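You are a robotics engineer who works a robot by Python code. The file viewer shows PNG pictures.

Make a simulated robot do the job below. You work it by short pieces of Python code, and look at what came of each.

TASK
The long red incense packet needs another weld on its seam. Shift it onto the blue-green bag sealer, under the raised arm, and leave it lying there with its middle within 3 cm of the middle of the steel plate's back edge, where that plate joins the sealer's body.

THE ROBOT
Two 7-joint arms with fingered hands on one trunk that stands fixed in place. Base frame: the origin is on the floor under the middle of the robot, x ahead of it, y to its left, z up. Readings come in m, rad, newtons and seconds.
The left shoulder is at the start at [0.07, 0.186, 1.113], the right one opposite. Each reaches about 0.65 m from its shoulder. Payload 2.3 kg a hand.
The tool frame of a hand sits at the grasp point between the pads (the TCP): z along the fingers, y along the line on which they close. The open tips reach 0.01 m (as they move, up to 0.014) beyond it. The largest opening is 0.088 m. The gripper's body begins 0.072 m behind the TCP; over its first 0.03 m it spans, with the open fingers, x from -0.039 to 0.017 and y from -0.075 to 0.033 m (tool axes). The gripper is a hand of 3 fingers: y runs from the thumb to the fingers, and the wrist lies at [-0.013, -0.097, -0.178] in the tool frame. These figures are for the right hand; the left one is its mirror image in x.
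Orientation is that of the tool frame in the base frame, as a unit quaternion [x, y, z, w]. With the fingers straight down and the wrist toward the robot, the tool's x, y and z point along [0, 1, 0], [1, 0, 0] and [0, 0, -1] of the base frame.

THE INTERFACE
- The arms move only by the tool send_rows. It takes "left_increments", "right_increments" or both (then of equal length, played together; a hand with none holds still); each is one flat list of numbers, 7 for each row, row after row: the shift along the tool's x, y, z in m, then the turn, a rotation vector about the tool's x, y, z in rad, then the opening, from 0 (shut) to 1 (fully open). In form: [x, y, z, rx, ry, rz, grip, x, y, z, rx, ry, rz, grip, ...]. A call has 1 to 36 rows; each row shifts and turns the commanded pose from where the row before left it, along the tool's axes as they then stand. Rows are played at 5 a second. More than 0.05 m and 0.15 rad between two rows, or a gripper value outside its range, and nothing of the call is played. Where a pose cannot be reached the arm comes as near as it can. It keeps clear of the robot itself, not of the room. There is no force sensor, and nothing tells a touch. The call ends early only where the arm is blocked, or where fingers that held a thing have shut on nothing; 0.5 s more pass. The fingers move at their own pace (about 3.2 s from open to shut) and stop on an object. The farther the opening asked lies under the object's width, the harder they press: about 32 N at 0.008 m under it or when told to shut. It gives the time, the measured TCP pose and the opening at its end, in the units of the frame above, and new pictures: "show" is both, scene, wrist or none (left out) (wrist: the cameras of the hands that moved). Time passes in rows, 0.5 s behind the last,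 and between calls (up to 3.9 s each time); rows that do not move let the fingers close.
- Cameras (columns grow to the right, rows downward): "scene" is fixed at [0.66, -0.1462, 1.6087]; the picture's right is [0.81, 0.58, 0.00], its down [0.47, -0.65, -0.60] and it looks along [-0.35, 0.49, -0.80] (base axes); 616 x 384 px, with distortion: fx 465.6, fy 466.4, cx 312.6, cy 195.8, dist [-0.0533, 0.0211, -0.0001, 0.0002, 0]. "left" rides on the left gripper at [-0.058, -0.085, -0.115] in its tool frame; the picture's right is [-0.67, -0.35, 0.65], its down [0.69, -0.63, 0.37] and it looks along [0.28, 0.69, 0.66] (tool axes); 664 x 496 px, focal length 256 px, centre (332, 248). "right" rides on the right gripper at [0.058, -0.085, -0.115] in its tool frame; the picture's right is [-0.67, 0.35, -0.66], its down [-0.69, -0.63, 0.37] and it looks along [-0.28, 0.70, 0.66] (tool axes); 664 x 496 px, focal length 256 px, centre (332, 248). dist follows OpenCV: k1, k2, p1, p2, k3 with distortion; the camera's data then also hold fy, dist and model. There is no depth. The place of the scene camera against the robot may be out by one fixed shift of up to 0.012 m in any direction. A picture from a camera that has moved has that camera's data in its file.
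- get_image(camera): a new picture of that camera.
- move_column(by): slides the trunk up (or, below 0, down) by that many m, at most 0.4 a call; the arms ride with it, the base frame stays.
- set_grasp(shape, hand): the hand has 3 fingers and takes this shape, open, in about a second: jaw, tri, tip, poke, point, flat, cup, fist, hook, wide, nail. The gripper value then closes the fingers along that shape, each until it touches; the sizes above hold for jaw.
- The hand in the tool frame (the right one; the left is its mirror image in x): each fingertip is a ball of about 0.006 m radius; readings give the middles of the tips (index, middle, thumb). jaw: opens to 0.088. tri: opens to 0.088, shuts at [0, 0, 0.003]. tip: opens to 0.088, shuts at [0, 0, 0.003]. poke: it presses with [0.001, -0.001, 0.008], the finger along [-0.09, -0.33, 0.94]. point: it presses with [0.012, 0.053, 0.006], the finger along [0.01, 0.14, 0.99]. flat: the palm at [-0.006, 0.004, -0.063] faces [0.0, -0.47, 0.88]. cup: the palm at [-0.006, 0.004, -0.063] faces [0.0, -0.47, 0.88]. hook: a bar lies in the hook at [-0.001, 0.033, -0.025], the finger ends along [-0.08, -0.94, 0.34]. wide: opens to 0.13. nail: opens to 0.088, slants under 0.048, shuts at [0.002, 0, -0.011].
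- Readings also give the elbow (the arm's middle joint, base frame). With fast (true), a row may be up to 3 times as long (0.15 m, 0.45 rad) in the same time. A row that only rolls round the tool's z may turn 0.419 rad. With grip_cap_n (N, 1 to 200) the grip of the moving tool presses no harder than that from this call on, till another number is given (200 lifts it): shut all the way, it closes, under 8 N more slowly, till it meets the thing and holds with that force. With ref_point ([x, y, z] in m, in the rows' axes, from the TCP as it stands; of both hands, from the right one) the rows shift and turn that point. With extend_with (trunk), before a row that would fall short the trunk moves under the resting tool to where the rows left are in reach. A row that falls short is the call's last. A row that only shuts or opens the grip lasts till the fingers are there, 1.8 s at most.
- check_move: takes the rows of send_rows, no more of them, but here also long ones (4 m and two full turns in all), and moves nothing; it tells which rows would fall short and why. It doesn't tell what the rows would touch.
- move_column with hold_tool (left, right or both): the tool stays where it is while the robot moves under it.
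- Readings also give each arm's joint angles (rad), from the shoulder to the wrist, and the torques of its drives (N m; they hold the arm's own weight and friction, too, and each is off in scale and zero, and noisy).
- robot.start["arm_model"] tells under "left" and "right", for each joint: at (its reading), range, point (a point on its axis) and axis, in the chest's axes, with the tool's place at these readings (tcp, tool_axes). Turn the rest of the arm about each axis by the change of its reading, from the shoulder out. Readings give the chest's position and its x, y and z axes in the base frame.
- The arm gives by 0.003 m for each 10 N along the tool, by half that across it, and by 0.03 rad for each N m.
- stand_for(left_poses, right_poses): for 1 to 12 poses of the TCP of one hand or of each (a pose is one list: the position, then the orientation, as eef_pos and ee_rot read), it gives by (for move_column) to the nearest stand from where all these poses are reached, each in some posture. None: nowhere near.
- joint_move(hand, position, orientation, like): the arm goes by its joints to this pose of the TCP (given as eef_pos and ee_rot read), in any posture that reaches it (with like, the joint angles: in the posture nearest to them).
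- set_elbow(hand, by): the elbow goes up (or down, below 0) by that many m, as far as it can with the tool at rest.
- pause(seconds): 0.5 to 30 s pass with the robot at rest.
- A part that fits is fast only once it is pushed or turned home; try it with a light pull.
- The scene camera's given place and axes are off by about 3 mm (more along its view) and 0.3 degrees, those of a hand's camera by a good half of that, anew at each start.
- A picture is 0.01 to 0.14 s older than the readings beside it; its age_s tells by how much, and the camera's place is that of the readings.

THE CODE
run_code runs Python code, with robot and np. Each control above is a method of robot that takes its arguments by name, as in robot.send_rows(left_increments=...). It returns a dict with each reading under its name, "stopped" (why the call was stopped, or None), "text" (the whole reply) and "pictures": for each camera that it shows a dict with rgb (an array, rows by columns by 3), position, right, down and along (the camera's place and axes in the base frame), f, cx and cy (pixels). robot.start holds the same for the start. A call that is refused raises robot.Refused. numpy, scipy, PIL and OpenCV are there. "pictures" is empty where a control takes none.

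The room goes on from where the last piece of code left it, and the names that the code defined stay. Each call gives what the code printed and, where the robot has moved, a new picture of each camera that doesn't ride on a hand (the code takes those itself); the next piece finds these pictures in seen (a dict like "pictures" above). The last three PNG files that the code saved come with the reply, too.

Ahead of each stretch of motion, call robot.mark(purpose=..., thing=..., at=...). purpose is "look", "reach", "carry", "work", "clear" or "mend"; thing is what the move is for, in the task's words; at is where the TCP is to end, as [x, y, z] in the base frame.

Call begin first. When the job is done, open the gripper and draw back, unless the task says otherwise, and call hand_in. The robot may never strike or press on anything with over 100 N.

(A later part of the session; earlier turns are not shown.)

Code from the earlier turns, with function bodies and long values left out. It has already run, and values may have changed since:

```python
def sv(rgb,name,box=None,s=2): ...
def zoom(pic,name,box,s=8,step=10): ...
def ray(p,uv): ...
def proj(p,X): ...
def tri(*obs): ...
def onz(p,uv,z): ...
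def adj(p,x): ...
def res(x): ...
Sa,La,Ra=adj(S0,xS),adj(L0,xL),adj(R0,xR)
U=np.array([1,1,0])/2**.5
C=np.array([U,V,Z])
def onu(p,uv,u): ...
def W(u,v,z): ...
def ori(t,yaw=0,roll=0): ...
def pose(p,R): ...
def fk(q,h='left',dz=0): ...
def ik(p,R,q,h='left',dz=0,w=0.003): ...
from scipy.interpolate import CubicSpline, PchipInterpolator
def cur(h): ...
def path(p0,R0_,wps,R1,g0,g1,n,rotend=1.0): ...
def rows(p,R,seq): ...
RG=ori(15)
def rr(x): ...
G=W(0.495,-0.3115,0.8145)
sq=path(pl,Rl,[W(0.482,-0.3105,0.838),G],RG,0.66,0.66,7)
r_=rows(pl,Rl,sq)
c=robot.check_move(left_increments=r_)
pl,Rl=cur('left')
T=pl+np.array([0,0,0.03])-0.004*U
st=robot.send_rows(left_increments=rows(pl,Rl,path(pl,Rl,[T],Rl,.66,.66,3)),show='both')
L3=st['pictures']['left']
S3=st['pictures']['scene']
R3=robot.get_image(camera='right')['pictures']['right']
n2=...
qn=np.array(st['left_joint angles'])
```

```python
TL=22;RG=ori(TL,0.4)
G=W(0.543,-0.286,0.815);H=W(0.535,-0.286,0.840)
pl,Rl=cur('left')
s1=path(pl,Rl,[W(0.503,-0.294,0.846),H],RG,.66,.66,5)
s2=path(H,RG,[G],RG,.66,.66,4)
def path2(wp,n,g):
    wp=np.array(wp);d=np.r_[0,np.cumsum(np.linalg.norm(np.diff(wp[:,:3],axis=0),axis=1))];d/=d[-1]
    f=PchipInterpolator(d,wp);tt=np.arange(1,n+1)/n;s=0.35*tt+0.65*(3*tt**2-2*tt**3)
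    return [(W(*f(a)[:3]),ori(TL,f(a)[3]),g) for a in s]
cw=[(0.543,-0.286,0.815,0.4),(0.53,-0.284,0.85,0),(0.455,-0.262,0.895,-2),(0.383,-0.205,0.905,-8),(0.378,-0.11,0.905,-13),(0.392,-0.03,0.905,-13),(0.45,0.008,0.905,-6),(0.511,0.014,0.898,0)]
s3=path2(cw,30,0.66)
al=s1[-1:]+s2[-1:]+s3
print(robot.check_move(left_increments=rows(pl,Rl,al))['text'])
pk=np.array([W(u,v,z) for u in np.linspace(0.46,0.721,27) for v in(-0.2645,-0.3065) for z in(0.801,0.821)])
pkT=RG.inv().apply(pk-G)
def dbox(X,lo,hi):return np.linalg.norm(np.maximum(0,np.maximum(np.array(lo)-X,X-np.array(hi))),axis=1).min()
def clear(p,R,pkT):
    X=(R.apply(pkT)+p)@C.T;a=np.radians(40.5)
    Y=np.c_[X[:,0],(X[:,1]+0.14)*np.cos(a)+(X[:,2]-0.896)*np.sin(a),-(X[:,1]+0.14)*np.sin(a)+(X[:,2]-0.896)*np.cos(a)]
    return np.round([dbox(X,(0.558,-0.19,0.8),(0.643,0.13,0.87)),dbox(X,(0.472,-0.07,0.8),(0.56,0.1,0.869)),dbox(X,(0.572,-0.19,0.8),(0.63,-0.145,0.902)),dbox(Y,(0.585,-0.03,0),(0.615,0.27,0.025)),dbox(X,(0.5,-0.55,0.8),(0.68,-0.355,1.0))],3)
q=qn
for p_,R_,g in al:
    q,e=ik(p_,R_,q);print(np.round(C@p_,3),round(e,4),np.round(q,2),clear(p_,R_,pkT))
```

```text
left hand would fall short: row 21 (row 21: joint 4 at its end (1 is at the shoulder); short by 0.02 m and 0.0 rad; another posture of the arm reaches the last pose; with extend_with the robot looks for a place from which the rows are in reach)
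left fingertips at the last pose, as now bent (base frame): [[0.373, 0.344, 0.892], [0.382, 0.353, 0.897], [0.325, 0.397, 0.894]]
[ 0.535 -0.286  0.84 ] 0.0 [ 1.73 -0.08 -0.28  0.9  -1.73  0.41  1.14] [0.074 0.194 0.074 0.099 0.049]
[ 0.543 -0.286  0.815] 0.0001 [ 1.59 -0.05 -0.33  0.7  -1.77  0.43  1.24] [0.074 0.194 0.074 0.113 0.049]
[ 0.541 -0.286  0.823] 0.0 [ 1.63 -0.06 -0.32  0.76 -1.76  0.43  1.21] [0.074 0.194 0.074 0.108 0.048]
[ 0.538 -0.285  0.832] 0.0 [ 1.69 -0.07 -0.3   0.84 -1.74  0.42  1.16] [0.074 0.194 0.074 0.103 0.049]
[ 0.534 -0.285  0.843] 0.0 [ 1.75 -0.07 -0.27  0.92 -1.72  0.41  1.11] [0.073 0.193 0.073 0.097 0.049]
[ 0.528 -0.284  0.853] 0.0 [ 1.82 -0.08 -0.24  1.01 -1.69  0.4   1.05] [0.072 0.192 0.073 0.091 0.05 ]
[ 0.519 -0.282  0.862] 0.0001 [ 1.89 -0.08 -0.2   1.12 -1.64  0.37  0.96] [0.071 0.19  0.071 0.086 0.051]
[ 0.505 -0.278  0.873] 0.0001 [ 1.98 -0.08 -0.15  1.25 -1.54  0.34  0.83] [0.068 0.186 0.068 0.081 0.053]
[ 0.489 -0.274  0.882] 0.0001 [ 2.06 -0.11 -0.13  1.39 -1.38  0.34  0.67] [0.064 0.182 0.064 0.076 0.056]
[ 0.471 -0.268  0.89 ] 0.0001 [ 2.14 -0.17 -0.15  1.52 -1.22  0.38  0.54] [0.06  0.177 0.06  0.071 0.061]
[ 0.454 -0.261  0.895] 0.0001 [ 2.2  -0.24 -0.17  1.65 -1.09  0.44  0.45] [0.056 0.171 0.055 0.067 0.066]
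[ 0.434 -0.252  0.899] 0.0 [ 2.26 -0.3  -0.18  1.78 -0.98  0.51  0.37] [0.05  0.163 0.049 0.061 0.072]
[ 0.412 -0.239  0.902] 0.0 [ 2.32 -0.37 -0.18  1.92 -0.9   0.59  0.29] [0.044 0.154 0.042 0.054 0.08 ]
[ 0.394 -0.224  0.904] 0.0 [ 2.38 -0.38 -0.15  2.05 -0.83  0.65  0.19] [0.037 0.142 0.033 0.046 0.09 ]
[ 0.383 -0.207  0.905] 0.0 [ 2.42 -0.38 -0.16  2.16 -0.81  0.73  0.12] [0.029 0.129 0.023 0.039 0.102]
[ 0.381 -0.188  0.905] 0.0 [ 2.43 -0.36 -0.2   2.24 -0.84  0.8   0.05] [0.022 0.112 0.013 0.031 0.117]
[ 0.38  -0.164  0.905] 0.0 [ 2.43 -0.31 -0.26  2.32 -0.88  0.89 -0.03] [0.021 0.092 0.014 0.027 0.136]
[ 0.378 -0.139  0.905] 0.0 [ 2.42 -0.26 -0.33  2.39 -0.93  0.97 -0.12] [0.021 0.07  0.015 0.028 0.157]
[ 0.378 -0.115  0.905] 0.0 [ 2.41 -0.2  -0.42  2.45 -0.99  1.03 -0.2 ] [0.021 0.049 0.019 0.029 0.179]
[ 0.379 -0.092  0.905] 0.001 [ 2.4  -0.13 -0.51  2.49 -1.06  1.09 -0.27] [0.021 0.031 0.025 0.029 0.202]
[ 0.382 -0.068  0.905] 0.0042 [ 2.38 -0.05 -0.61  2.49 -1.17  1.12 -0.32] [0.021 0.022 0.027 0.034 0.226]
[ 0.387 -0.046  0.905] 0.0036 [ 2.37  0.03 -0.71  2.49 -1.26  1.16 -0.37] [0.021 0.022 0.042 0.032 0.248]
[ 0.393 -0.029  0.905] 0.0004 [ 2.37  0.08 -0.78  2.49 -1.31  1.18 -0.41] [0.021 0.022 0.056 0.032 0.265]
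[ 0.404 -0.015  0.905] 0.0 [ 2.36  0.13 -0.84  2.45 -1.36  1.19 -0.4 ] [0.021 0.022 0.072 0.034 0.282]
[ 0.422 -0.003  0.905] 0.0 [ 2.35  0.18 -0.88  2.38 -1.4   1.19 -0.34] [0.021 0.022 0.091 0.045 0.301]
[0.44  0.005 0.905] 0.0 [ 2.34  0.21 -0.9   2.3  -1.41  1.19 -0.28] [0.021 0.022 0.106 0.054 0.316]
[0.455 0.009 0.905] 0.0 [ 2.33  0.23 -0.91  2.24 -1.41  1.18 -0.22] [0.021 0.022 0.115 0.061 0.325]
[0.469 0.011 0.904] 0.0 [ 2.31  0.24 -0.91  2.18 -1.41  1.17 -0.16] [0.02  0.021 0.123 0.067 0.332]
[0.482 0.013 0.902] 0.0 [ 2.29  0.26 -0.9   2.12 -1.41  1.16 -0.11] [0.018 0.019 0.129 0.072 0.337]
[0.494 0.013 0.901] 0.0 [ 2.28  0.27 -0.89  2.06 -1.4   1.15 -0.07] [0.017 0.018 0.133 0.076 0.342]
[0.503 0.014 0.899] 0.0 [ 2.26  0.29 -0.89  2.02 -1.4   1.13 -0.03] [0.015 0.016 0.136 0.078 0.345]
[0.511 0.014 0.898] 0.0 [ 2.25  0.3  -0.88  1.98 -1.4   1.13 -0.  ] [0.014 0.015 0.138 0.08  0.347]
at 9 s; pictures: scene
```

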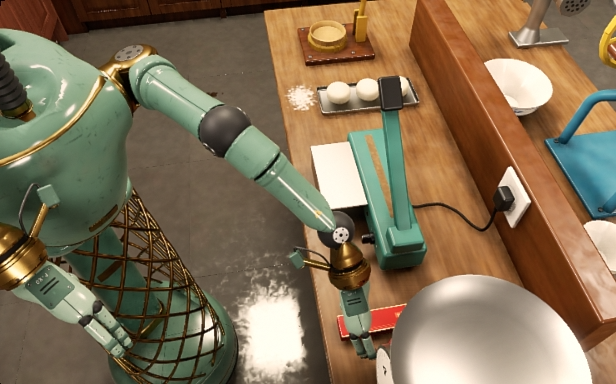

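```python
cw=[(0.543,-0.286,0.815,0.4),(0.53,-0.286,0.85,0.4),(0.455,-0.282,0.895,4),(0.385,-0.245,0.905,14),(0.380,-0.18,0.905,20),(0.42,-0.105,0.905,20),(0.468,-0.03,0.905,10),(0.511,0.014,0.898,0)]
s3=path2(cw,30,0.66);al=s1[-1:]+s2[-1:]+s3
print(robot.check_move(left_increments=rows(pl,Rl,al))['text'])
q=qn
for p_,R_,g in al:
    q,e=ik(p_,R_,q);print(np.round(C@p_,3),round(e,4),np.round(q,2),clear(p_,R_,pkT))
```

```text
left hand would fall short: row 27, 28, 29, 30, 32 (row 27: joint 1, 5 at its end (1 is at the shoulder); short by 0.017 m and 0.035 rad; another posture of the arm reaches the last pose; with extend_with the robot looks for a place from which the rows are in reach)
left fingertips at the last pose, as now bent (base frame): [[0.373, 0.344, 0.892], [0.382, 0.353, 0.897], [0.326, 0.397, 0.894]]
[ 0.535 -0.286  0.84 ] 0.0 [ 1.73 -0.08 -0.28  0.9  -1.73  0.41  1.14] [0.074 0.194 0.074 0.099 0.049]
[ 0.543 -0.286  0.815] 0.0001 [ 1.59 -0.05 -0.33  0.7  -1.77  0.43  1.24] [0.074 0.194 0.074 0.113 0.049]
[ 0.541 -0.286  0.822] 0.0 [ 1.63 -0.06 -0.32  0.76 -1.76  0.43  1.21] [0.074 0.194 0.074 0.109 0.048]
[ 0.539 -0.286  0.832] 0.0 [ 1.68 -0.07 -0.3   0.83 -1.75  0.42  1.18] [0.074 0.194 0.074 0.103 0.048]
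[ 0.535 -0.286  0.842] 0.0 [ 1.74 -0.08 -0.28  0.91 -1.73  0.41  1.14] [0.074 0.194 0.074 0.098 0.048]
[ 0.529 -0.286  0.852] 0.0 [ 1.8  -0.09 -0.25  0.99 -1.7   0.4   1.09] [0.074 0.194 0.074 0.094 0.049]
[ 0.52  -0.286  0.861] 0.0 [ 1.87 -0.1  -0.22  1.08 -1.66  0.37  1.03] [0.074 0.194 0.074 0.09  0.049]
[ 0.507 -0.285  0.871] 0.0001 [ 1.95 -0.11 -0.17  1.2  -1.59  0.33  0.94] [0.072 0.193 0.073 0.086 0.049]
[ 0.492 -0.285  0.881] 0.0001 [ 2.03 -0.14 -0.14  1.32 -1.45  0.29  0.81] [0.07  0.191 0.07  0.082 0.05 ]
[ 0.474 -0.284  0.889] 0.0001 [ 2.1  -0.22 -0.15  1.43 -1.26  0.3   0.7 ] [0.065 0.188 0.065 0.077 0.052]
[ 0.456 -0.282  0.895] 0.0001 [ 2.16 -0.31 -0.18  1.54 -1.11  0.33  0.65] [0.061 0.184 0.06  0.072 0.055]
[ 0.435 -0.278  0.899] 0.0001 [ 2.23 -0.38 -0.15  1.65 -0.92  0.33  0.54] [0.052 0.174 0.05  0.061 0.062]
[ 0.412 -0.269  0.902] 0.0003 [ 2.32 -0.38 -0.03  1.78 -0.54  0.28  0.19] [0.037 0.155 0.032 0.044 0.077]
[ 0.393 -0.257  0.904] 0.0002 [ 2.39 -0.38  0.07  1.91 -0.14  0.29 -0.16] [0.023 0.132 0.014 0.031 0.097]
[ 0.384 -0.242  0.905] 0.0001 [ 2.43 -0.38  0.11  2.    0.05  0.33 -0.3 ] [0.022 0.111 0.02  0.033 0.117]
[ 0.382 -0.222  0.905] 0.0 [ 2.47 -0.38  0.11  2.09  0.09  0.38 -0.31] [0.021 0.083 0.014 0.029 0.141]
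[ 0.38  -0.198  0.905] 0.0 [ 2.5  -0.37  0.11  2.21  0.1   0.46 -0.29] [0.021 0.054 0.017 0.03  0.167]
[ 0.38  -0.175  0.905] 0.0 [ 2.52 -0.32  0.09  2.31  0.07  0.53 -0.3 ] [0.021 0.033 0.02  0.03  0.189]
[ 0.387 -0.155  0.905] 0.0 [ 2.52 -0.26  0.04  2.37  0.    0.6  -0.32] [0.021 0.023 0.032 0.024 0.206]
[ 0.399 -0.136  0.905] 0.0 [ 2.51 -0.17 -0.03  2.41 -0.08  0.64 -0.35] [0.021 0.022 0.046 0.021 0.22 ]
[ 0.412 -0.117  0.905] 0.0 [ 2.5  -0.08 -0.12  2.43 -0.18  0.67 -0.38] [0.021 0.022 0.059 0.029 0.233]
[ 0.423 -0.099  0.905] 0.0 [ 2.5   0.01 -0.19  2.44 -0.27  0.69 -0.41] [0.021 0.022 0.072 0.037 0.246]
[ 0.434 -0.082  0.905] 0.0 [ 2.51  0.1  -0.28  2.44 -0.4   0.7  -0.44] [0.021 0.022 0.083 0.044 0.26 ]
[ 0.444 -0.065  0.905] 0.0 [ 2.54  0.21 -0.36  2.42 -0.55  0.68 -0.47] [0.021 0.022 0.092 0.049 0.274]
[ 0.454 -0.05   0.905] 0.0 [ 2.57  0.31 -0.44  2.38 -0.71  0.64 -0.48] [0.021 0.022 0.099 0.053 0.287]
[ 0.463 -0.036  0.905] 0.0 [ 2.61  0.41 -0.51  2.33 -0.87  0.59 -0.47] [0.021 0.022 0.107 0.057 0.3  ]
[ 0.473 -0.024  0.905] 0.0 [ 2.65  0.49 -0.56  2.28 -1.03  0.54 -0.42] [0.021 0.022 0.114 0.061 0.311]
[ 0.482 -0.013  0.904] 0.0001 [ 2.68  0.56 -0.6   2.21 -1.21  0.51 -0.34] [0.02  0.021 0.12  0.066 0.321]
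[ 0.491 -0.004  0.902] 0.0001 [ 2.68  0.59 -0.63  2.15 -1.39  0.51 -0.23] [0.018 0.019 0.126 0.07  0.33 ]
[0.499 0.003 0.901] 0.0 [ 2.66  0.61 -0.66  2.08 -1.53  0.55 -0.13] [0.017 0.018 0.131 0.074 0.338]
[0.506 0.009 0.899] 0.0 [ 2.63  0.62 -0.69  2.03 -1.62  0.6  -0.06] [0.015 0.016 0.135 0.078 0.344]
[0.511 0.014 0.898] 0.0 [ 2.61  0.62 -0.7   1.98 -1.68  0.63 -0.02] [0.014 0.015 0.138 0.08  0.347]
at 9 s; pictures: scene
```

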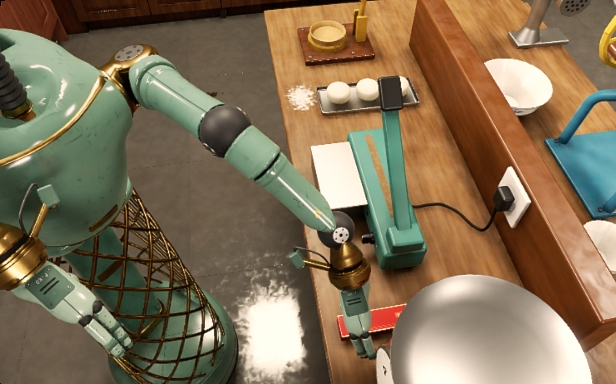

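```python
def mk(TL_,gu,ym,n=30,g=.66):
    global TL;TL=TL_
    far=0.721-gu;ub=0.555-far
    return path2([(gu,-0.286,0.815,0.4),(gu-0.013,-0.286,0.85,0.4),(0.455,-0.278,0.895,0),(ub+0.006,-0.235,0.905,0.2*ym),(ub+0.003,-0.17,0.905,0.7*ym),(ub+0.03,-0.10,0.905,ym),(0.46,-0.028,0.905,0.5*ym),(gu-0.032,0.014,0.898,0)],n,g)
for TL_,gu in[(15,0.53),(18,0.537),(20,0.54)]:
  for ym in(0,8,14):
    RG=ori(TL_,0.4);G=W(gu,-0.286,0.815);H=W(gu-0.008,-0.286,0.84);pkT=RG.inv().apply(pk-G)
    al=[(H,RG,.66),(G,RG,.66)]+mk(TL_,gu,ym)
    t=robot.check_move(left_increments=rows(pl,Rl,al))['text'].split('\n')[0][:130]
    q=qn;qs=[];cs=[]
    for p_,R_,g in al:
        q,e=ik(p_,R_,q);qs.append(q);cs.append(clear(p_,R_,pkT))
    qs=np.array(qs);print(TL_,gu,ym,'elb',qs[:,3].min().round(2),qs[:,3].max().round(2),'j6',qs[:,5].min().round(2),np.min(cs[:-5],0),t)
```

```text
15 0.53 0 elb 0.62 2.41 j6 0.39 [0.021 0.022 0.002 0.005 0.048] every row is in reach
15 0.53 8 elb 0.62 2.45 j6 0.39 [0.021 0.022 0.01  0.013 0.048] every row is in reach
15 0.53 14 elb 0.62 2.48 j6 0.39 [0.021 0.022 0.013 0.018 0.048] every row is in reach
18 0.537 0 elb 0.64 2.42 j6 0.36 [0.021 0.022 0.002 0.005 0.048] every row is in reach
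18 0.537 8 elb 0.64 2.46 j6 0.36 [0.021 0.022 0.009 0.012 0.048] every row is in reach
18 0.537 14 elb 0.64 2.48 j6 0.36 [0.021 0.022 0.013 0.018 0.048] every row is in reach
20 0.54 0 elb 0.67 2.43 j6 0.33 [0.021 0.022 0.002 0.005 0.048] left hand would fall short: row 25, 26, 27, 29 (row 25: joint 1, 5 at its end (1 is at the shoulder); short by 0.007 m and 0.0 rad
20 0.54 8 elb 0.67 2.47 j6 0.33 [0.021 0.022 0.009 0.012 0.048] left hand would fall short: row 26, 27, 28, 29 (row 26: joint 1, 5 at its end (1 is at the shoulder); short by 0.018 m and 0.017 r
20 0.54 14 elb 0.67 2.49 j6 0.33 [0.021 0.022 0.013 0.017 0.048] left hand would fall short: row 26, 27, 28, 29, 32 (row 26: joint 1, 5 at its end (1 is at the shoulder); short by 0.015 m and 0.0
at 9 s; pictures: scene
```

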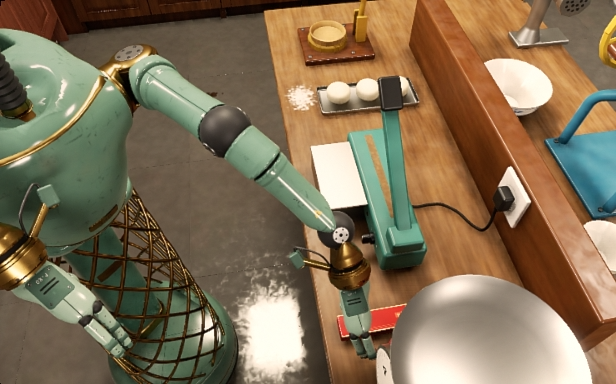

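```python
TL=17;RG=ori(TL,0.4);G=W(0.535,-0.286,0.815);H=W(0.528,-0.286,0.842)
def redfit(p,shift=(0,0)):
    im=p['rgb'].astype(float);ok=[]
    for u in list(np.linspace(0.465,0.49,5))+list(np.linspace(0.64,0.70,5)):
        for v in(-0.274,-0.284,-0.294):
            a=np.round(proj(p,W(u+shift[0],v+shift[1],0.821))).astype(int)
            if 0<=a[0]<im.shape[1] and 0<=a[1]<im.shape[0]:
                c=im[a[1],a[0]];ok.append(c[0]>2.5*c[1] and c[0]>120)
    return np.mean(ok),len(ok)
print('before',redfit(robot.get_image(camera='left')['pictures']['left']))
pl,Rl=cur('left')
robot.mark(purpose='reach',thing='long red incense packet',at=[float(v) for v in G])
st=robot.send_rows(left_increments=rows(pl,Rl,path(pl,Rl,[W(0.501,-0.294,0.846),H],RG,.66,.66,5)),show='wrist')
L4=st['pictures']['left'];f=redfit(L4);print(C@st['left_eef_pos'],st['stopped'],f)
sv(L4['rgb'],'l0.png')
if f[0]>0.9 and not st['stopped']:
    pl,Rl=cur('left')
    st=robot.send_rows(left_increments=rows(pl,Rl,path(pl,Rl,[G],RG,.66,.66,4)),show='wrist')
    print(st['text']);print(C@st['left_eef_pos'])
    sv(st['pictures']['left']['rgb'],'l.png');zoom(robot.get_image(camera='right')['pictures']['right'],'c.png',(90,0,250,150),7)
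```

```text
before (np.float64(1.0), 30)
[ 0.5282 -0.2858  0.8407] None (np.float64(1.0), 30)
t: 11.9
left_eef_pos: [0.5808, 0.1775, 0.8155]
left_ee_rot: [0.912, 0.382, 0.138, -0.058]
left_width: 0.0614
left_shape: jaw
left_fingertips: [[-0.0049, 0.0347, 0.0023], [0.0093, 0.0353, 0.0027], [-0.0004, -0.0358, 0.0025]]
left_joint angles: [1.613, -0.047, -0.349, 0.737, -1.777, 0.515, 1.288]
left_joint torques: [8.31, 0.17, -0.17, -1.92, 0.24, -0.12, 0.03]
left_elbow: [0.2998, 0.1832, 1.0989]
right_eef_pos: [0.3129, -0.1282, 1.0365]
right_ee_rot: [0.707, 0.707, 0.0, 0.0]
right_width: 0.0876
right_shape: jaw
right_fingertips: [[0.0045, 0.049, 0.0014], [-0.0096, 0.0498, 0.0029], [-0.0002, -0.0501, 0.0008]]
right_joint angles: [2.621, 0.843, 1.126, 2.513, 1.618, 1.279, -1.539]
right_joint torques: [3.3, -1.29, 1.95, -2.12, -0.43, 0.0, 0.13]
right_elbow: [0.1628, -0.3442, 1.2547]
left joints allow a turn about the tool's z of: [0.175, -0.175]
trunk travel left (down, up): [-0.671, 0.169]
chest position: [0.0061, -0.0002, 1.1142]
chest axes: [[1.0, 0.0, -0.005], [0.0, 1.0, 0.0005], [0.005, -0.0005, 1.0]]
[ 0.5362 -0.2852  0.8155]
at 12 s; pictures: scene, l0.png, l.png, c.png
```

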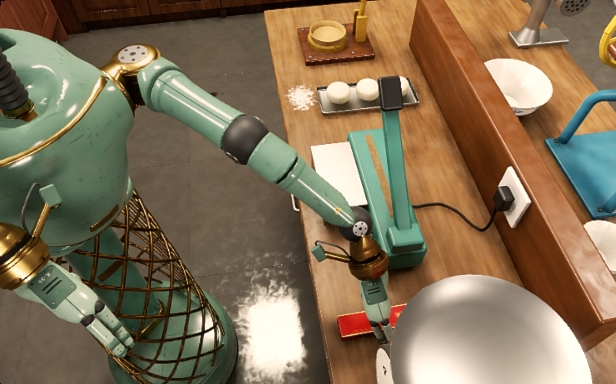

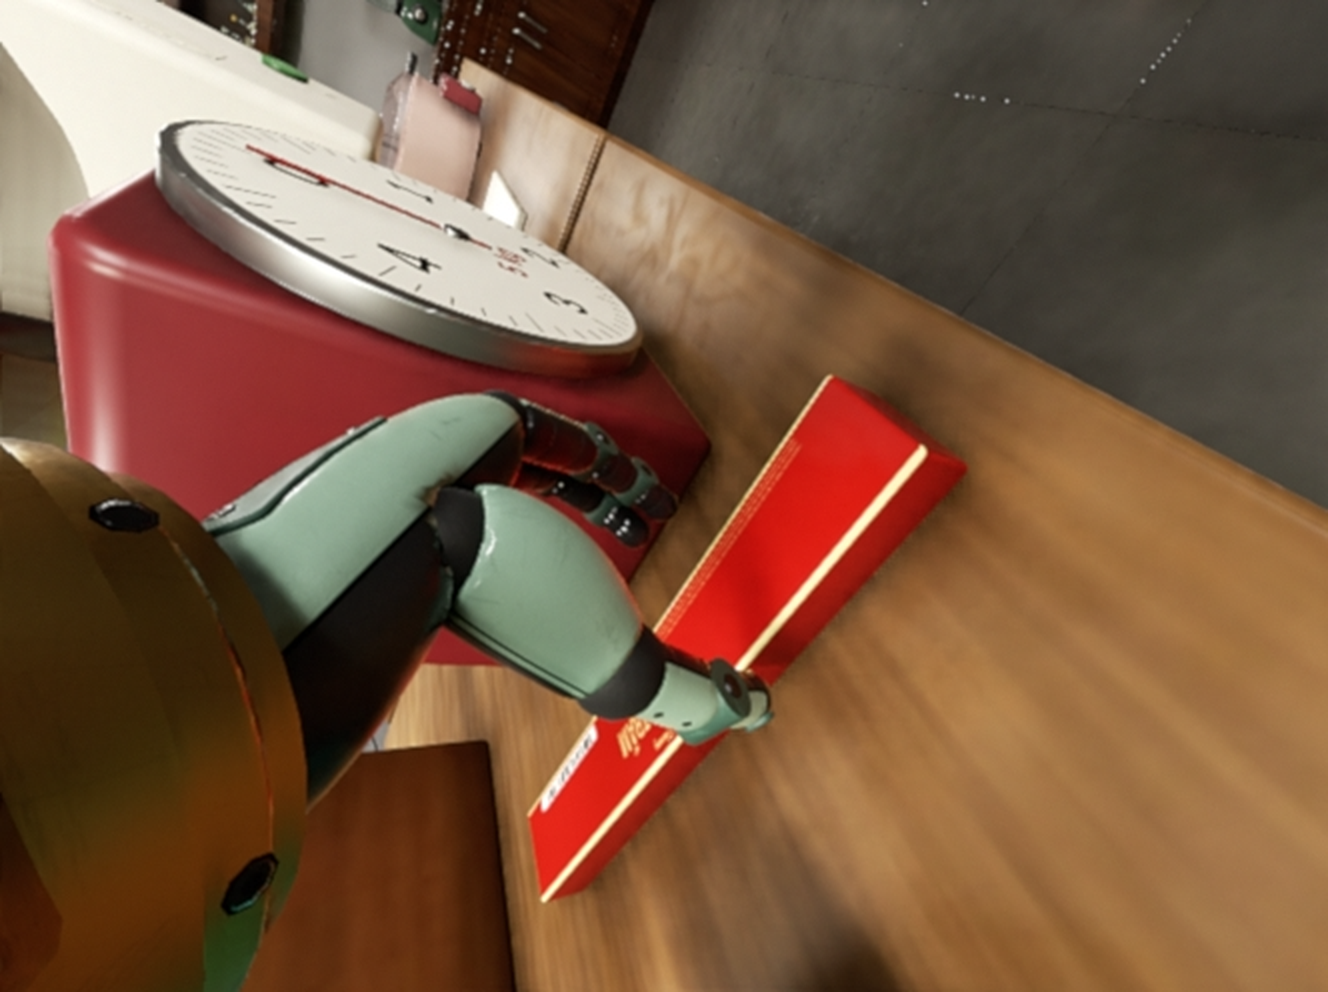

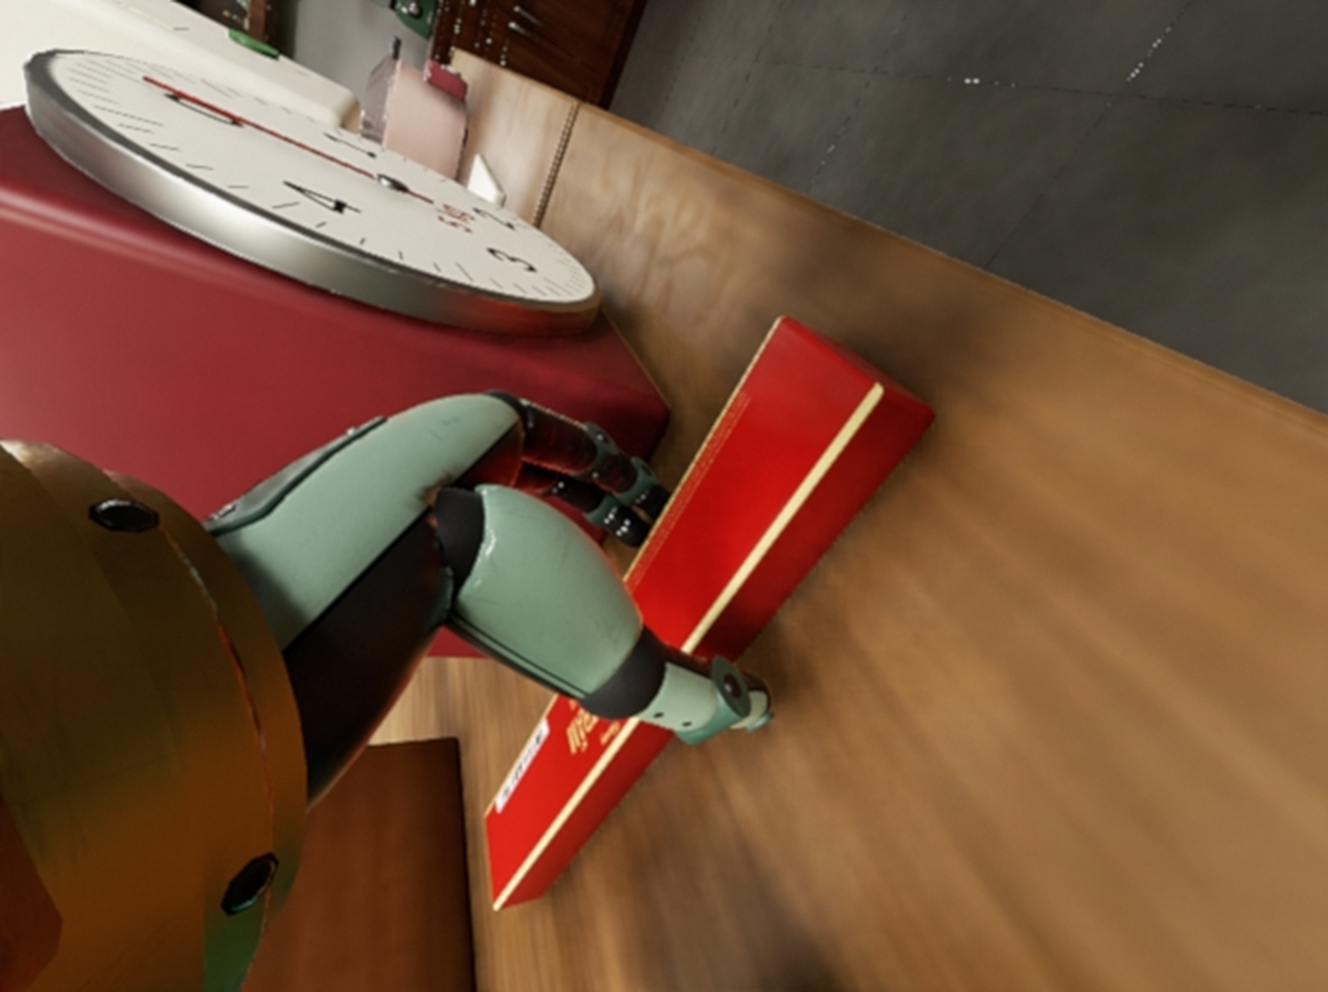

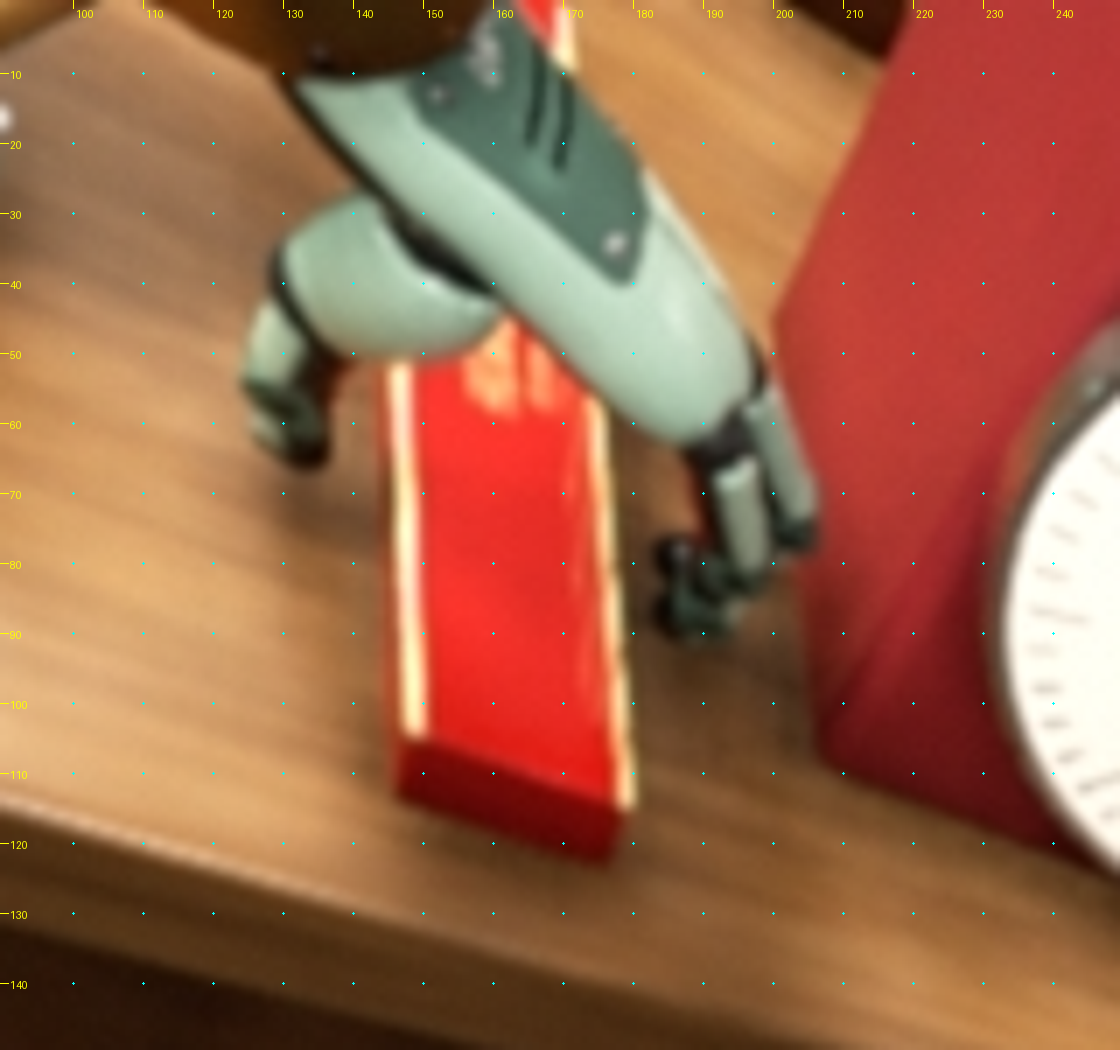

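```python
st=robot.send_rows(left_increments=[0,0,0,0,0,0,0.0],grip_cap_n=20,show='wrist')
for k in('t','stopped','left_width','left_fingertips','left_joint torques'):print(k,st[k])
print(C@st['left_eef_pos']);L5=st['pictures']['left'];pg,Rg=cur('left')
sv(L5['rgb'],'l.png');zoom(robot.get_image(camera='right')['pictures']['right'],'c.png',(90,0,250,150),7)
```

```text
t 13.6
stopped None
left_width 0.0322
left_fingertips [[-0.0048, 0.0225, 0.0029], [0.0103, 0.0219, 0.0028], [0.0005, -0.0243, 0.0014]]
left_joint torques [8.35, -0.26, -0.49, -2.26, 0.17, -0.04, 0.06]
[ 0.5363 -0.285   0.8152]
at 14 s; pictures: scene, l.png, c.png
```

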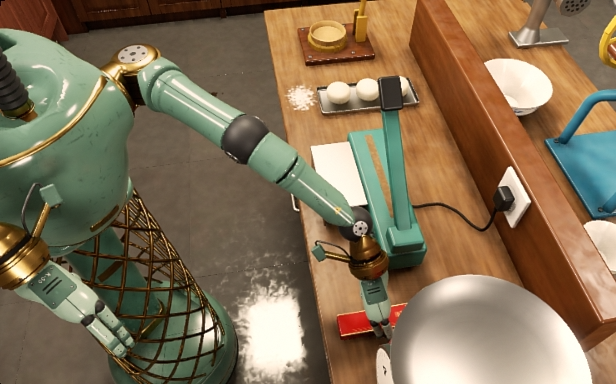

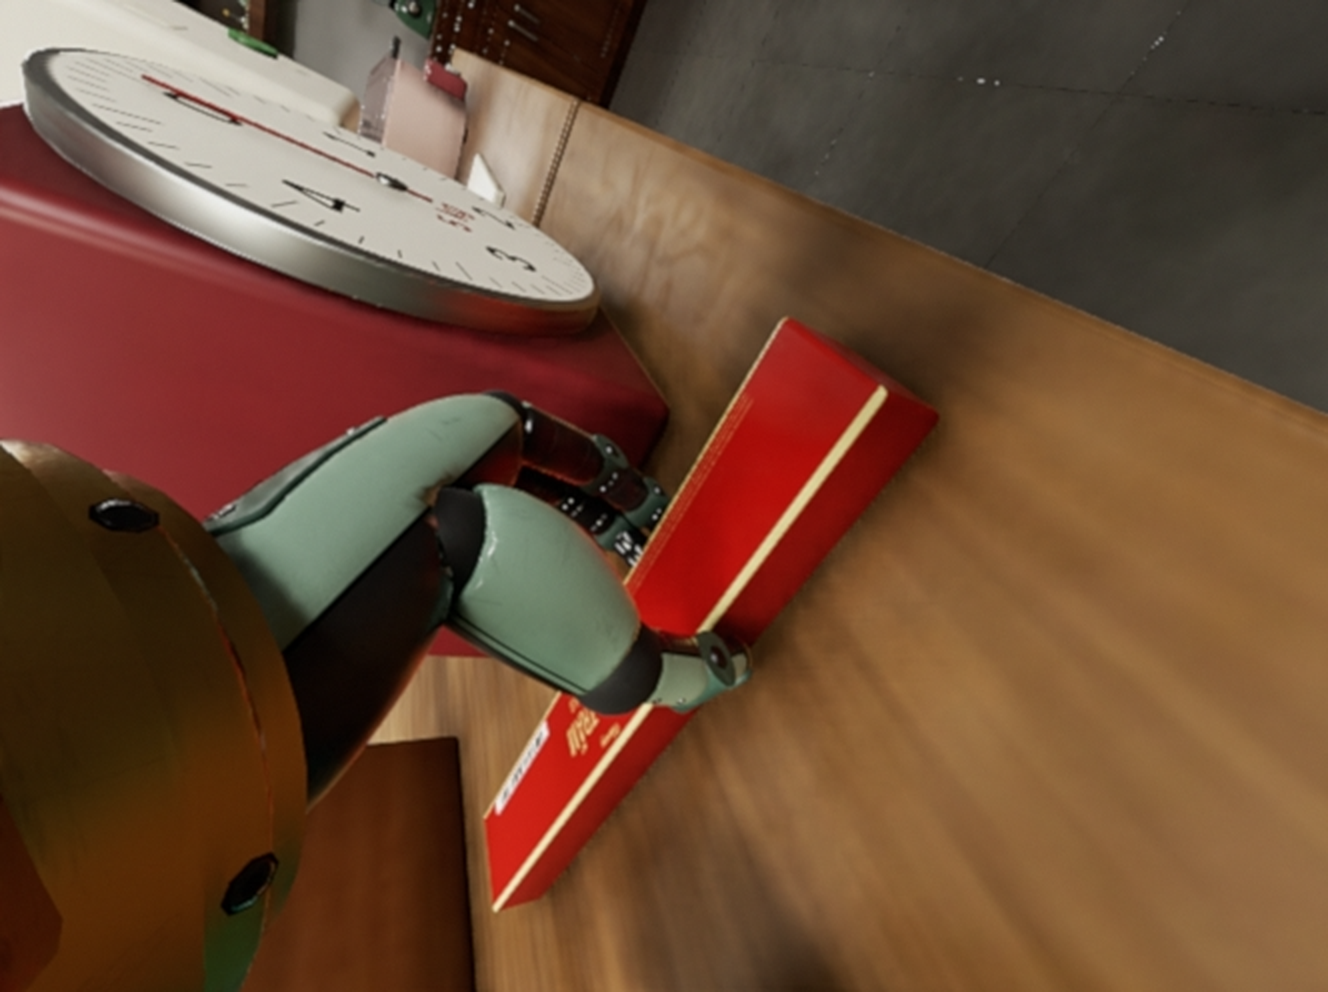

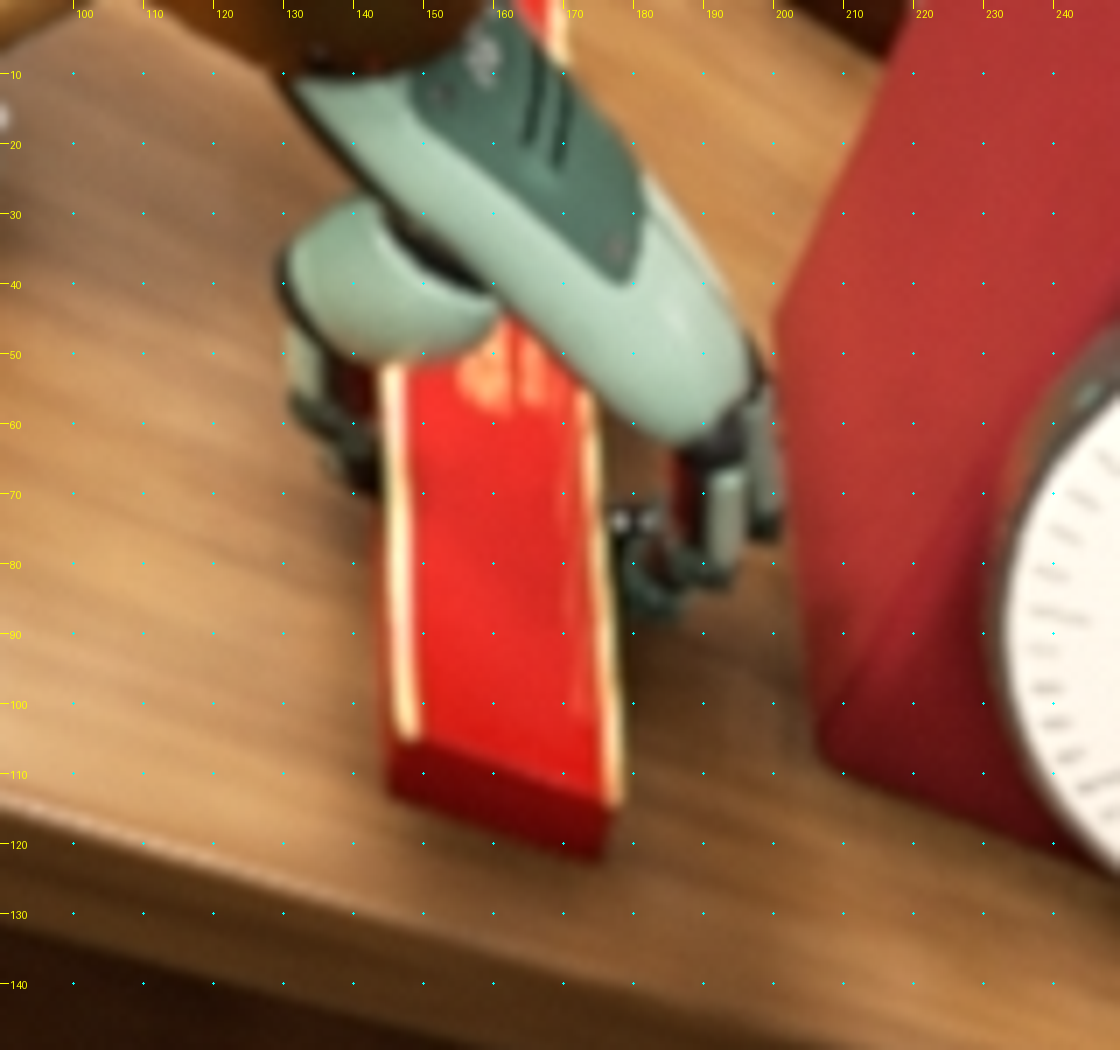

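```python
pk=np.array([W(u,v,z) for u in np.linspace(0.46,0.721,53) for v in(-0.264,-0.285,-0.305) for z in(0.801,0.821)])
pkT=Rg.inv().apply(pk-pg)
a0=tuple(C@pg)+(0.4,)
A=[a0,(0.527,-0.285,0.845,0.4),(0.47,-0.282,0.888,0.4)]
sA=path2(A,8,0.0)
for ym in(8,12):
    B=[A[-1],(0.40,-0.268,0.901,1),(0.364,-0.225,0.902,0.4*ym),(0.363,-0.165,0.902,0.9*ym),(0.392,-0.10,0.902,ym*0.9),(0.45,-0.026,0.902,0.4*ym),(0.504,0.014,0.897,0.2)]
    sB=path2(B,24,0.0)
    print(robot.check_move(left_increments=rows(pg,Rg,sA+sB))['text'])
    q=np.array(st['left_joint angles'])
    for p_,R_,g in (sA+sB):
        q,e=ik(p_,R_,q)
        if (C@p_)[2]>0.89:print(np.round(C@p_,3),round(e,4),np.round(q,2),clear(p_,R_,pkT))
```

```text
left hand would fall short: row 26, 27, 28, 30 (row 26: joint 1, 5 at its end (1 is at the shoulder); short by 0.018 m and 0.017 rad; another posture of the arm reaches the last pose; with extend_with the robot looks for a place from which the rows are in reach)
left fingertips at the last pose, as now bent (base frame): [[0.359, 0.347, 0.891], [0.369, 0.357, 0.896], [0.329, 0.383, 0.894]]
[ 0.461 -0.282  0.89 ] 0.0 [ 2.11 -0.18 -0.14  1.43 -1.49  0.38  0.91] [0.071 0.191 0.071 0.082 0.053]
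[ 0.45  -0.281  0.893] 0.0 [ 2.15 -0.21 -0.13  1.49 -1.41  0.37  0.84] [0.07  0.19  0.07  0.081 0.054]
[ 0.438 -0.279  0.895] 0.0001 [ 2.19 -0.25 -0.12  1.57 -1.3   0.37  0.76] [0.069 0.188 0.068 0.079 0.056]
[ 0.423 -0.276  0.898] 0.0001 [ 2.23 -0.3  -0.12  1.65 -1.19  0.4   0.69] [0.066 0.185 0.064 0.076 0.059]
[ 0.409 -0.271  0.9  ] 0.0 [ 2.28 -0.36 -0.12  1.73 -1.08  0.43  0.64] [0.061 0.18  0.059 0.071 0.064]
[ 0.394 -0.265  0.901] 0.0001 [ 2.33 -0.38 -0.08  1.82 -0.96  0.43  0.53] [0.054 0.173 0.052 0.064 0.071]
[ 0.378 -0.251  0.902] 0.0001 [ 2.39 -0.38 -0.02  1.95 -0.79  0.44  0.36] [0.04  0.157 0.038 0.053 0.086]
[ 0.366 -0.233  0.902] 0.0001 [ 2.45 -0.38  0.01  2.08 -0.64  0.49  0.22] [0.024 0.135 0.027 0.045 0.108]
[ 0.364 -0.213  0.902] 0.0 [ 2.47 -0.38 -0.01  2.18 -0.59  0.55  0.17] [0.021 0.112 0.025 0.039 0.131]
[ 0.363 -0.19   0.902] 0.0 [ 2.49 -0.38 -0.04  2.28 -0.55  0.63  0.13] [0.019 0.083 0.023 0.038 0.158]
[ 0.363 -0.166  0.902] 0.0 [ 2.5  -0.37 -0.08  2.38 -0.55  0.71  0.09] [0.019 0.057 0.023 0.036 0.184]
[ 0.367 -0.144  0.902] 0.0 [ 2.49 -0.32 -0.15  2.44 -0.59  0.79  0.04] [0.018 0.036 0.019 0.032 0.205]
[ 0.378 -0.123  0.902] 0.0 [ 2.47 -0.25 -0.25  2.47 -0.67  0.84 -0.01] [0.017 0.021 0.025 0.021 0.225]
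[ 0.391 -0.103  0.902] 0.0 [ 2.45 -0.16 -0.35  2.48 -0.76  0.88 -0.05] [0.017 0.018 0.043 0.019 0.243]
[ 0.402 -0.084  0.902] 0.0 [ 2.44 -0.08 -0.45  2.47 -0.87  0.9  -0.08] [0.017 0.018 0.06  0.028 0.261]
[ 0.415 -0.066  0.902] 0.0 [ 2.43  0.   -0.54  2.44 -0.99  0.92 -0.09] [0.017 0.018 0.074 0.037 0.276]
[ 0.428 -0.049  0.902] 0.0 [ 2.42  0.07 -0.62  2.38 -1.11  0.93 -0.08] [0.017 0.018 0.087 0.045 0.291]
[ 0.441 -0.034  0.902] 0.0 [ 2.41  0.14 -0.69  2.32 -1.22  0.95 -0.06] [0.017 0.018 0.098 0.052 0.303]
[ 0.454 -0.022  0.902] 0.0 [ 2.4   0.19 -0.74  2.25 -1.31  0.96 -0.03] [0.017 0.018 0.108 0.059 0.315]
[ 0.467 -0.011  0.901] 0.0 [ 2.38  0.23 -0.78  2.18 -1.39  0.98  0.01] [0.016 0.018 0.117 0.065 0.324]
[ 0.478 -0.003  0.9  ] 0.0 [ 2.36  0.27 -0.81  2.11 -1.44  1.    0.04] [0.015 0.017 0.124 0.07  0.333]
[0.489 0.005 0.899] 0.0 [ 2.34  0.3  -0.82  2.04 -1.49  1.02  0.07] [0.014 0.015 0.13  0.075 0.34 ]
[0.497 0.01  0.898] 0.0 [ 2.32  0.33 -0.84  1.98 -1.52  1.03  0.1 ] [0.013 0.014 0.135 0.079 0.345]
[0.504 0.014 0.897] 0.0 [ 2.31  0.35 -0.84  1.94 -1.55  1.04  0.12] [0.012 0.014 0.138 0.082 0.348]
left hand would fall short: row 26, 27, 28, 29 (row 26: joint 1, 5 at its end (1 is at the shoulder); short by 0.016 m and 0.017 rad; another posture of the arm reaches the last pose; with extend_with the robot looks for a place from which the rows are in reach)
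left fingertips at the last pose, as now bent (base frame): [[0.359, 0.347, 0.891], [0.369, 0.357, 0.896], [0.329, 0.383, 0.894]]
[ 0.461 -0.282  0.89 ] 0.0 [ 2.11 -0.18 -0.14  1.43 -1.49  0.38  0.91] [0.071 0.191 0.071 0.082 0.053]
[ 0.45  -0.281  0.893] 0.0 [ 2.15 -0.21 -0.13  1.49 -1.41  0.37  0.84] [0.07  0.19  0.07  0.081 0.054]
[ 0.438 -0.279  0.895] 0.0001 [ 2.19 -0.25 -0.12  1.57 -1.3   0.37  0.76] [0.069 0.188 0.068 0.079 0.056]
[ 0.423 -0.276  0.898] 0.0001 [ 2.23 -0.3  -0.12  1.65 -1.19  0.4   0.69] [0.066 0.185 0.064 0.076 0.059]
[ 0.409 -0.271  0.9  ] 0.0 [ 2.28 -0.36 -0.12  1.73 -1.08  0.43  0.64] [0.061 0.18  0.059 0.071 0.064]
[ 0.394 -0.265  0.901] 0.0001 [ 2.33 -0.38 -0.08  1.82 -0.96  0.43  0.53] [0.054 0.173 0.052 0.064 0.071]
[ 0.378 -0.251  0.902] 0.0001 [ 2.39 -0.38 -0.02  1.95 -0.77  0.44  0.35] [0.038 0.155 0.036 0.052 0.087]
[ 0.366 -0.233  0.902] 0.0001 [ 2.45 -0.38  0.02  2.08 -0.6   0.47  0.2 ] [0.022 0.131 0.025 0.043 0.111]
[ 0.364 -0.213  0.902] 0.0 [ 2.48 -0.38  0.01  2.18 -0.53  0.53  0.14] [0.021 0.105 0.025 0.04  0.135]
[ 0.363 -0.19   0.902] 0.0 [ 2.5  -0.38 -0.01  2.28 -0.46  0.59  0.11] [0.019 0.073 0.023 0.037 0.164]
[ 0.363 -0.166  0.902] 0.0 [ 2.52 -0.37 -0.05  2.38 -0.45  0.67  0.08] [0.02  0.046 0.024 0.037 0.19 ]
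[ 0.367 -0.144  0.902] 0.0 [ 2.51 -0.33 -0.12  2.45 -0.5   0.75  0.04] [0.018 0.027 0.024 0.032 0.211]
[ 0.378 -0.123  0.902] 0.0 [ 2.48 -0.25 -0.21  2.49 -0.58  0.81 -0.01] [0.017 0.018 0.037 0.024 0.23 ]
[ 0.391 -0.103  0.902] 0.0002 [ 2.47 -0.17 -0.31  2.49 -0.68  0.85 -0.05] [0.017 0.018 0.054 0.026 0.248]
[ 0.402 -0.084  0.902] 0.0 [ 2.45 -0.08 -0.41  2.49 -0.78  0.87 -0.09] [0.017 0.018 0.07  0.036 0.264]
[ 0.415 -0.066  0.902] 0.0 [ 2.45  0.01 -0.51  2.45 -0.92  0.89 -0.11] [0.017 0.018 0.082 0.043 0.279]
[ 0.428 -0.049  0.902] 0.0 [ 2.44  0.09 -0.6   2.4  -1.06  0.9  -0.1 ] [0.017 0.018 0.092 0.05  0.292]
[ 0.441 -0.034  0.902] 0.0 [ 2.44  0.15 -0.67  2.33 -1.19  0.91 -0.08] [0.017 0.018 0.102 0.055 0.304]
[ 0.454 -0.022  0.902] 0.0 [ 2.42  0.21 -0.72  2.26 -1.29  0.92 -0.04] [0.017 0.018 0.111 0.061 0.315]
[ 0.467 -0.011  0.901] 0.0 [ 2.41  0.25 -0.76  2.19 -1.38  0.94  0.  ] [0.016 0.018 0.119 0.066 0.325]
[ 0.478 -0.003  0.9  ] 0.0 [ 2.39  0.29 -0.79  2.11 -1.44  0.96  0.04] [0.015 0.017 0.125 0.071 0.333]
[0.489 0.005 0.899] 0.0 [ 2.37  0.32 -0.81  2.04 -1.5   0.98  0.07] [0.014 0.015 0.131 0.076 0.34 ]
[0.497 0.01  0.898] 0.0 [ 2.35  0.35 -0.82  1.98 -1.54  1.    0.1 ] [0.013 0.014 0.135 0.079 0.345]
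[0.504 0.014 0.897] 0.0 [ 2.33  0.37 -0.83  1.94 -1.56  1.01  0.12] [0.012 0.014 0.138 0.082 0.348]
at 14 s; pictures: scene
```

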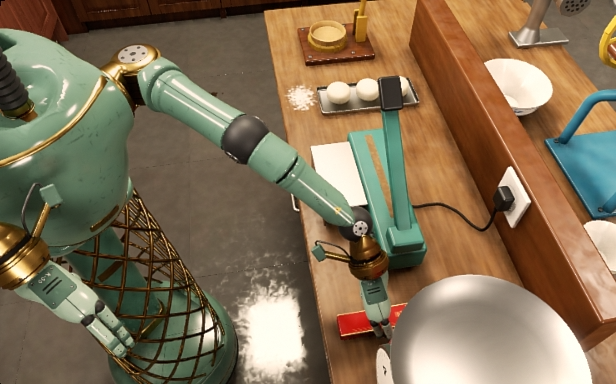

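```python
def path3(wp,n,g):
    wp=np.array(wp,float);d=np.r_[0,np.cumsum(np.linalg.norm(np.diff(wp[:,:3],axis=0),axis=1))];d/=d[-1]
    f=PchipInterpolator(d,wp);tt=np.arange(1,n+1)/n;s=0.35*tt+0.65*(3*tt**2-2*tt**3)
    return [(W(*f(a)[:3]),ori(17+f(a)[4],f(a)[3]),g) for a in s]
def fam(y1,y2,dt):
    dz=-0.186*np.sin(np.radians(dt))
    A=[a0+(0,),(0.527,-0.285,0.845,0.4,0),(0.47,-0.278,0.888+dz*.5,y1*.4,dt*.5)]
    B=[A[-1],(0.40,-0.255,0.901+dz,y1,dt),(0.364,-0.212,0.902+dz,0.7*y1+0.3*y2,dt),(0.363,-0.155,0.902+dz,0.2*y1+0.8*y2,dt),(0.385,-0.075-0.003*y2,0.902+dz,y2,dt),(0.45,-0.012,0.902+dz*.5,0.4*y2,dt*.5),(0.504,0.014,0.897,0.2,0)]
    return A,B
qg=np.array(st['left_joint angles'])
for dt in(0,-4,-8):
  for y1,y2 in[(0,0),(0,5),(-6,0),(-6,5),(-6,-5)]:
    A,B=fam(y1,y2,dt);al=path3(A,8,0.)+path3(B,24,0.)
    t=robot.check_move(left_increments=rows(pg,Rg,al))['text'].split('\n')[0][:110]
    q=qg;qs=[];cs=[]
    for p_,R_,g in al:
        q,e=ik(p_,R_,q);qs.append(q);cs.append(clear(p_,R_,pkT))
    qs=np.array(qs);print(dt,y1,y2,'elb',qs[:,3].max().round(2),'j6',qs[:,5].min().round(2),np.min(cs[:-5],0),t)
```

```text
0 0 0 elb 2.49 j6 0.38 [0.017 0.018 0.022 0.024 0.05 ] left hand would fall short: row 21, 22 (row 21: joint 4 at its end (1 is at the shoulder); short by 0.01 m and
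0 0 5 elb 2.49 j6 0.38 [0.017 0.018 0.021 0.025 0.05 ] left hand would fall short: row 21 (row 21: joint 4 at its end (1 is at the shoulder); short by 0.011 m and 0.
0 -6 0 elb 2.49 j6 0.41 [0.017 0.018 0.021 0.024 0.045] left hand would fall short: row 21, 22 (row 21: joint 4 at its end (1 is at the shoulder); short by 0.008 m an
0 -6 5 elb 2.49 j6 0.42 [0.017 0.018 0.02  0.025 0.045] left hand would fall short: row 21 (row 21: joint 4 at its end (1 is at the shoulder); short by 0.011 m and 0.
0 -6 -5 elb 2.49 j6 0.41 [0.017 0.018 0.021 0.026 0.046] left hand would fall short: row 22 (row 22: joint 4 at its end (1 is at the shoulder); short by 0.025 m and 0.
-4 0 0 elb 2.48 j6 0.42 [0.017 0.018 0.022 0.024 0.05 ] every row is in reach
-4 0 5 elb 2.48 j6 0.42 [0.017 0.019 0.021 0.025 0.05 ] every row is in reach
-4 -6 0 elb 2.48 j6 0.47 [0.017 0.018 0.022 0.024 0.045] every row is in reach
-4 -6 5 elb 2.48 j6 0.47 [0.017 0.019 0.021 0.025 0.045] every row is in reach
-4 -6 -5 elb 2.47 j6 0.47 [0.017 0.019 0.021 0.026 0.046] every row is in reach
-8 0 0 elb 2.43 j6 0.49 [0.017 0.018 0.023 0.025 0.05 ] every row is in reach
-8 0 5 elb 2.43 j6 0.49 [0.017 0.019 0.022 0.025 0.05 ] every row is in reach
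-8 -6 0 elb 2.43 j6 0.52 [0.017 0.018 0.023 0.025 0.045] every row is in reach
-8 -6 5 elb 2.43 j6 0.52 [0.017 0.019 0.022 0.025 0.045] every row is in reach
-8 -6 -5 elb 2.42 j6 0.52 [0.017 0.019 0.022 0.027 0.046] every row is in reach
at 14 s; pictures: scene
```

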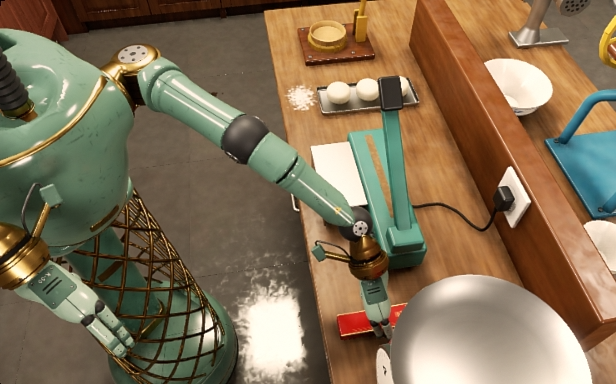

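```python
A,B=fam(0,0,-7)
robot.mark(purpose='carry',thing='long red incense packet',at=[float(v) for v in W(0.504,0.014,0.884)])
st=robot.send_rows(left_increments=rows(pg,Rg,path3(A,9,0.)),show='wrist')
for k in('t','stopped','left_width','left_fingertips','left_joint angles','left_joint torques'):print(k,st[k])
print(C@st['left_eef_pos']);L6=st['pictures']['left']
sv(L6['rgb'],'l.png');R6=robot.get_image(camera='right')['pictures']['right'];zoom(R6,'c.png',(90,0,290,150),6)
sv((L5['rgb']*0.5+L6['rgb']*0.5).astype('uint8'),'d.png',box=(200,130,520,496),s=3)
```

```text
t 16.3
stopped None
left_width 0.0308
left_fingertips [[-0.0039, 0.022, 0.0027], [0.0088, 0.022, 0.0029], [0.0012, -0.0235, 0.0015]]
left_joint angles [2.14, -0.124, -0.147, 1.421, -1.667, 0.438, 1.058]
left_joint torques [7.07, 0.5, -0.64, -2.45, 0.1, 0.14, 0.05]
[ 0.4683 -0.2771  0.8994]
at 16 s; pictures: scene, l.png, c.png, d.png
```

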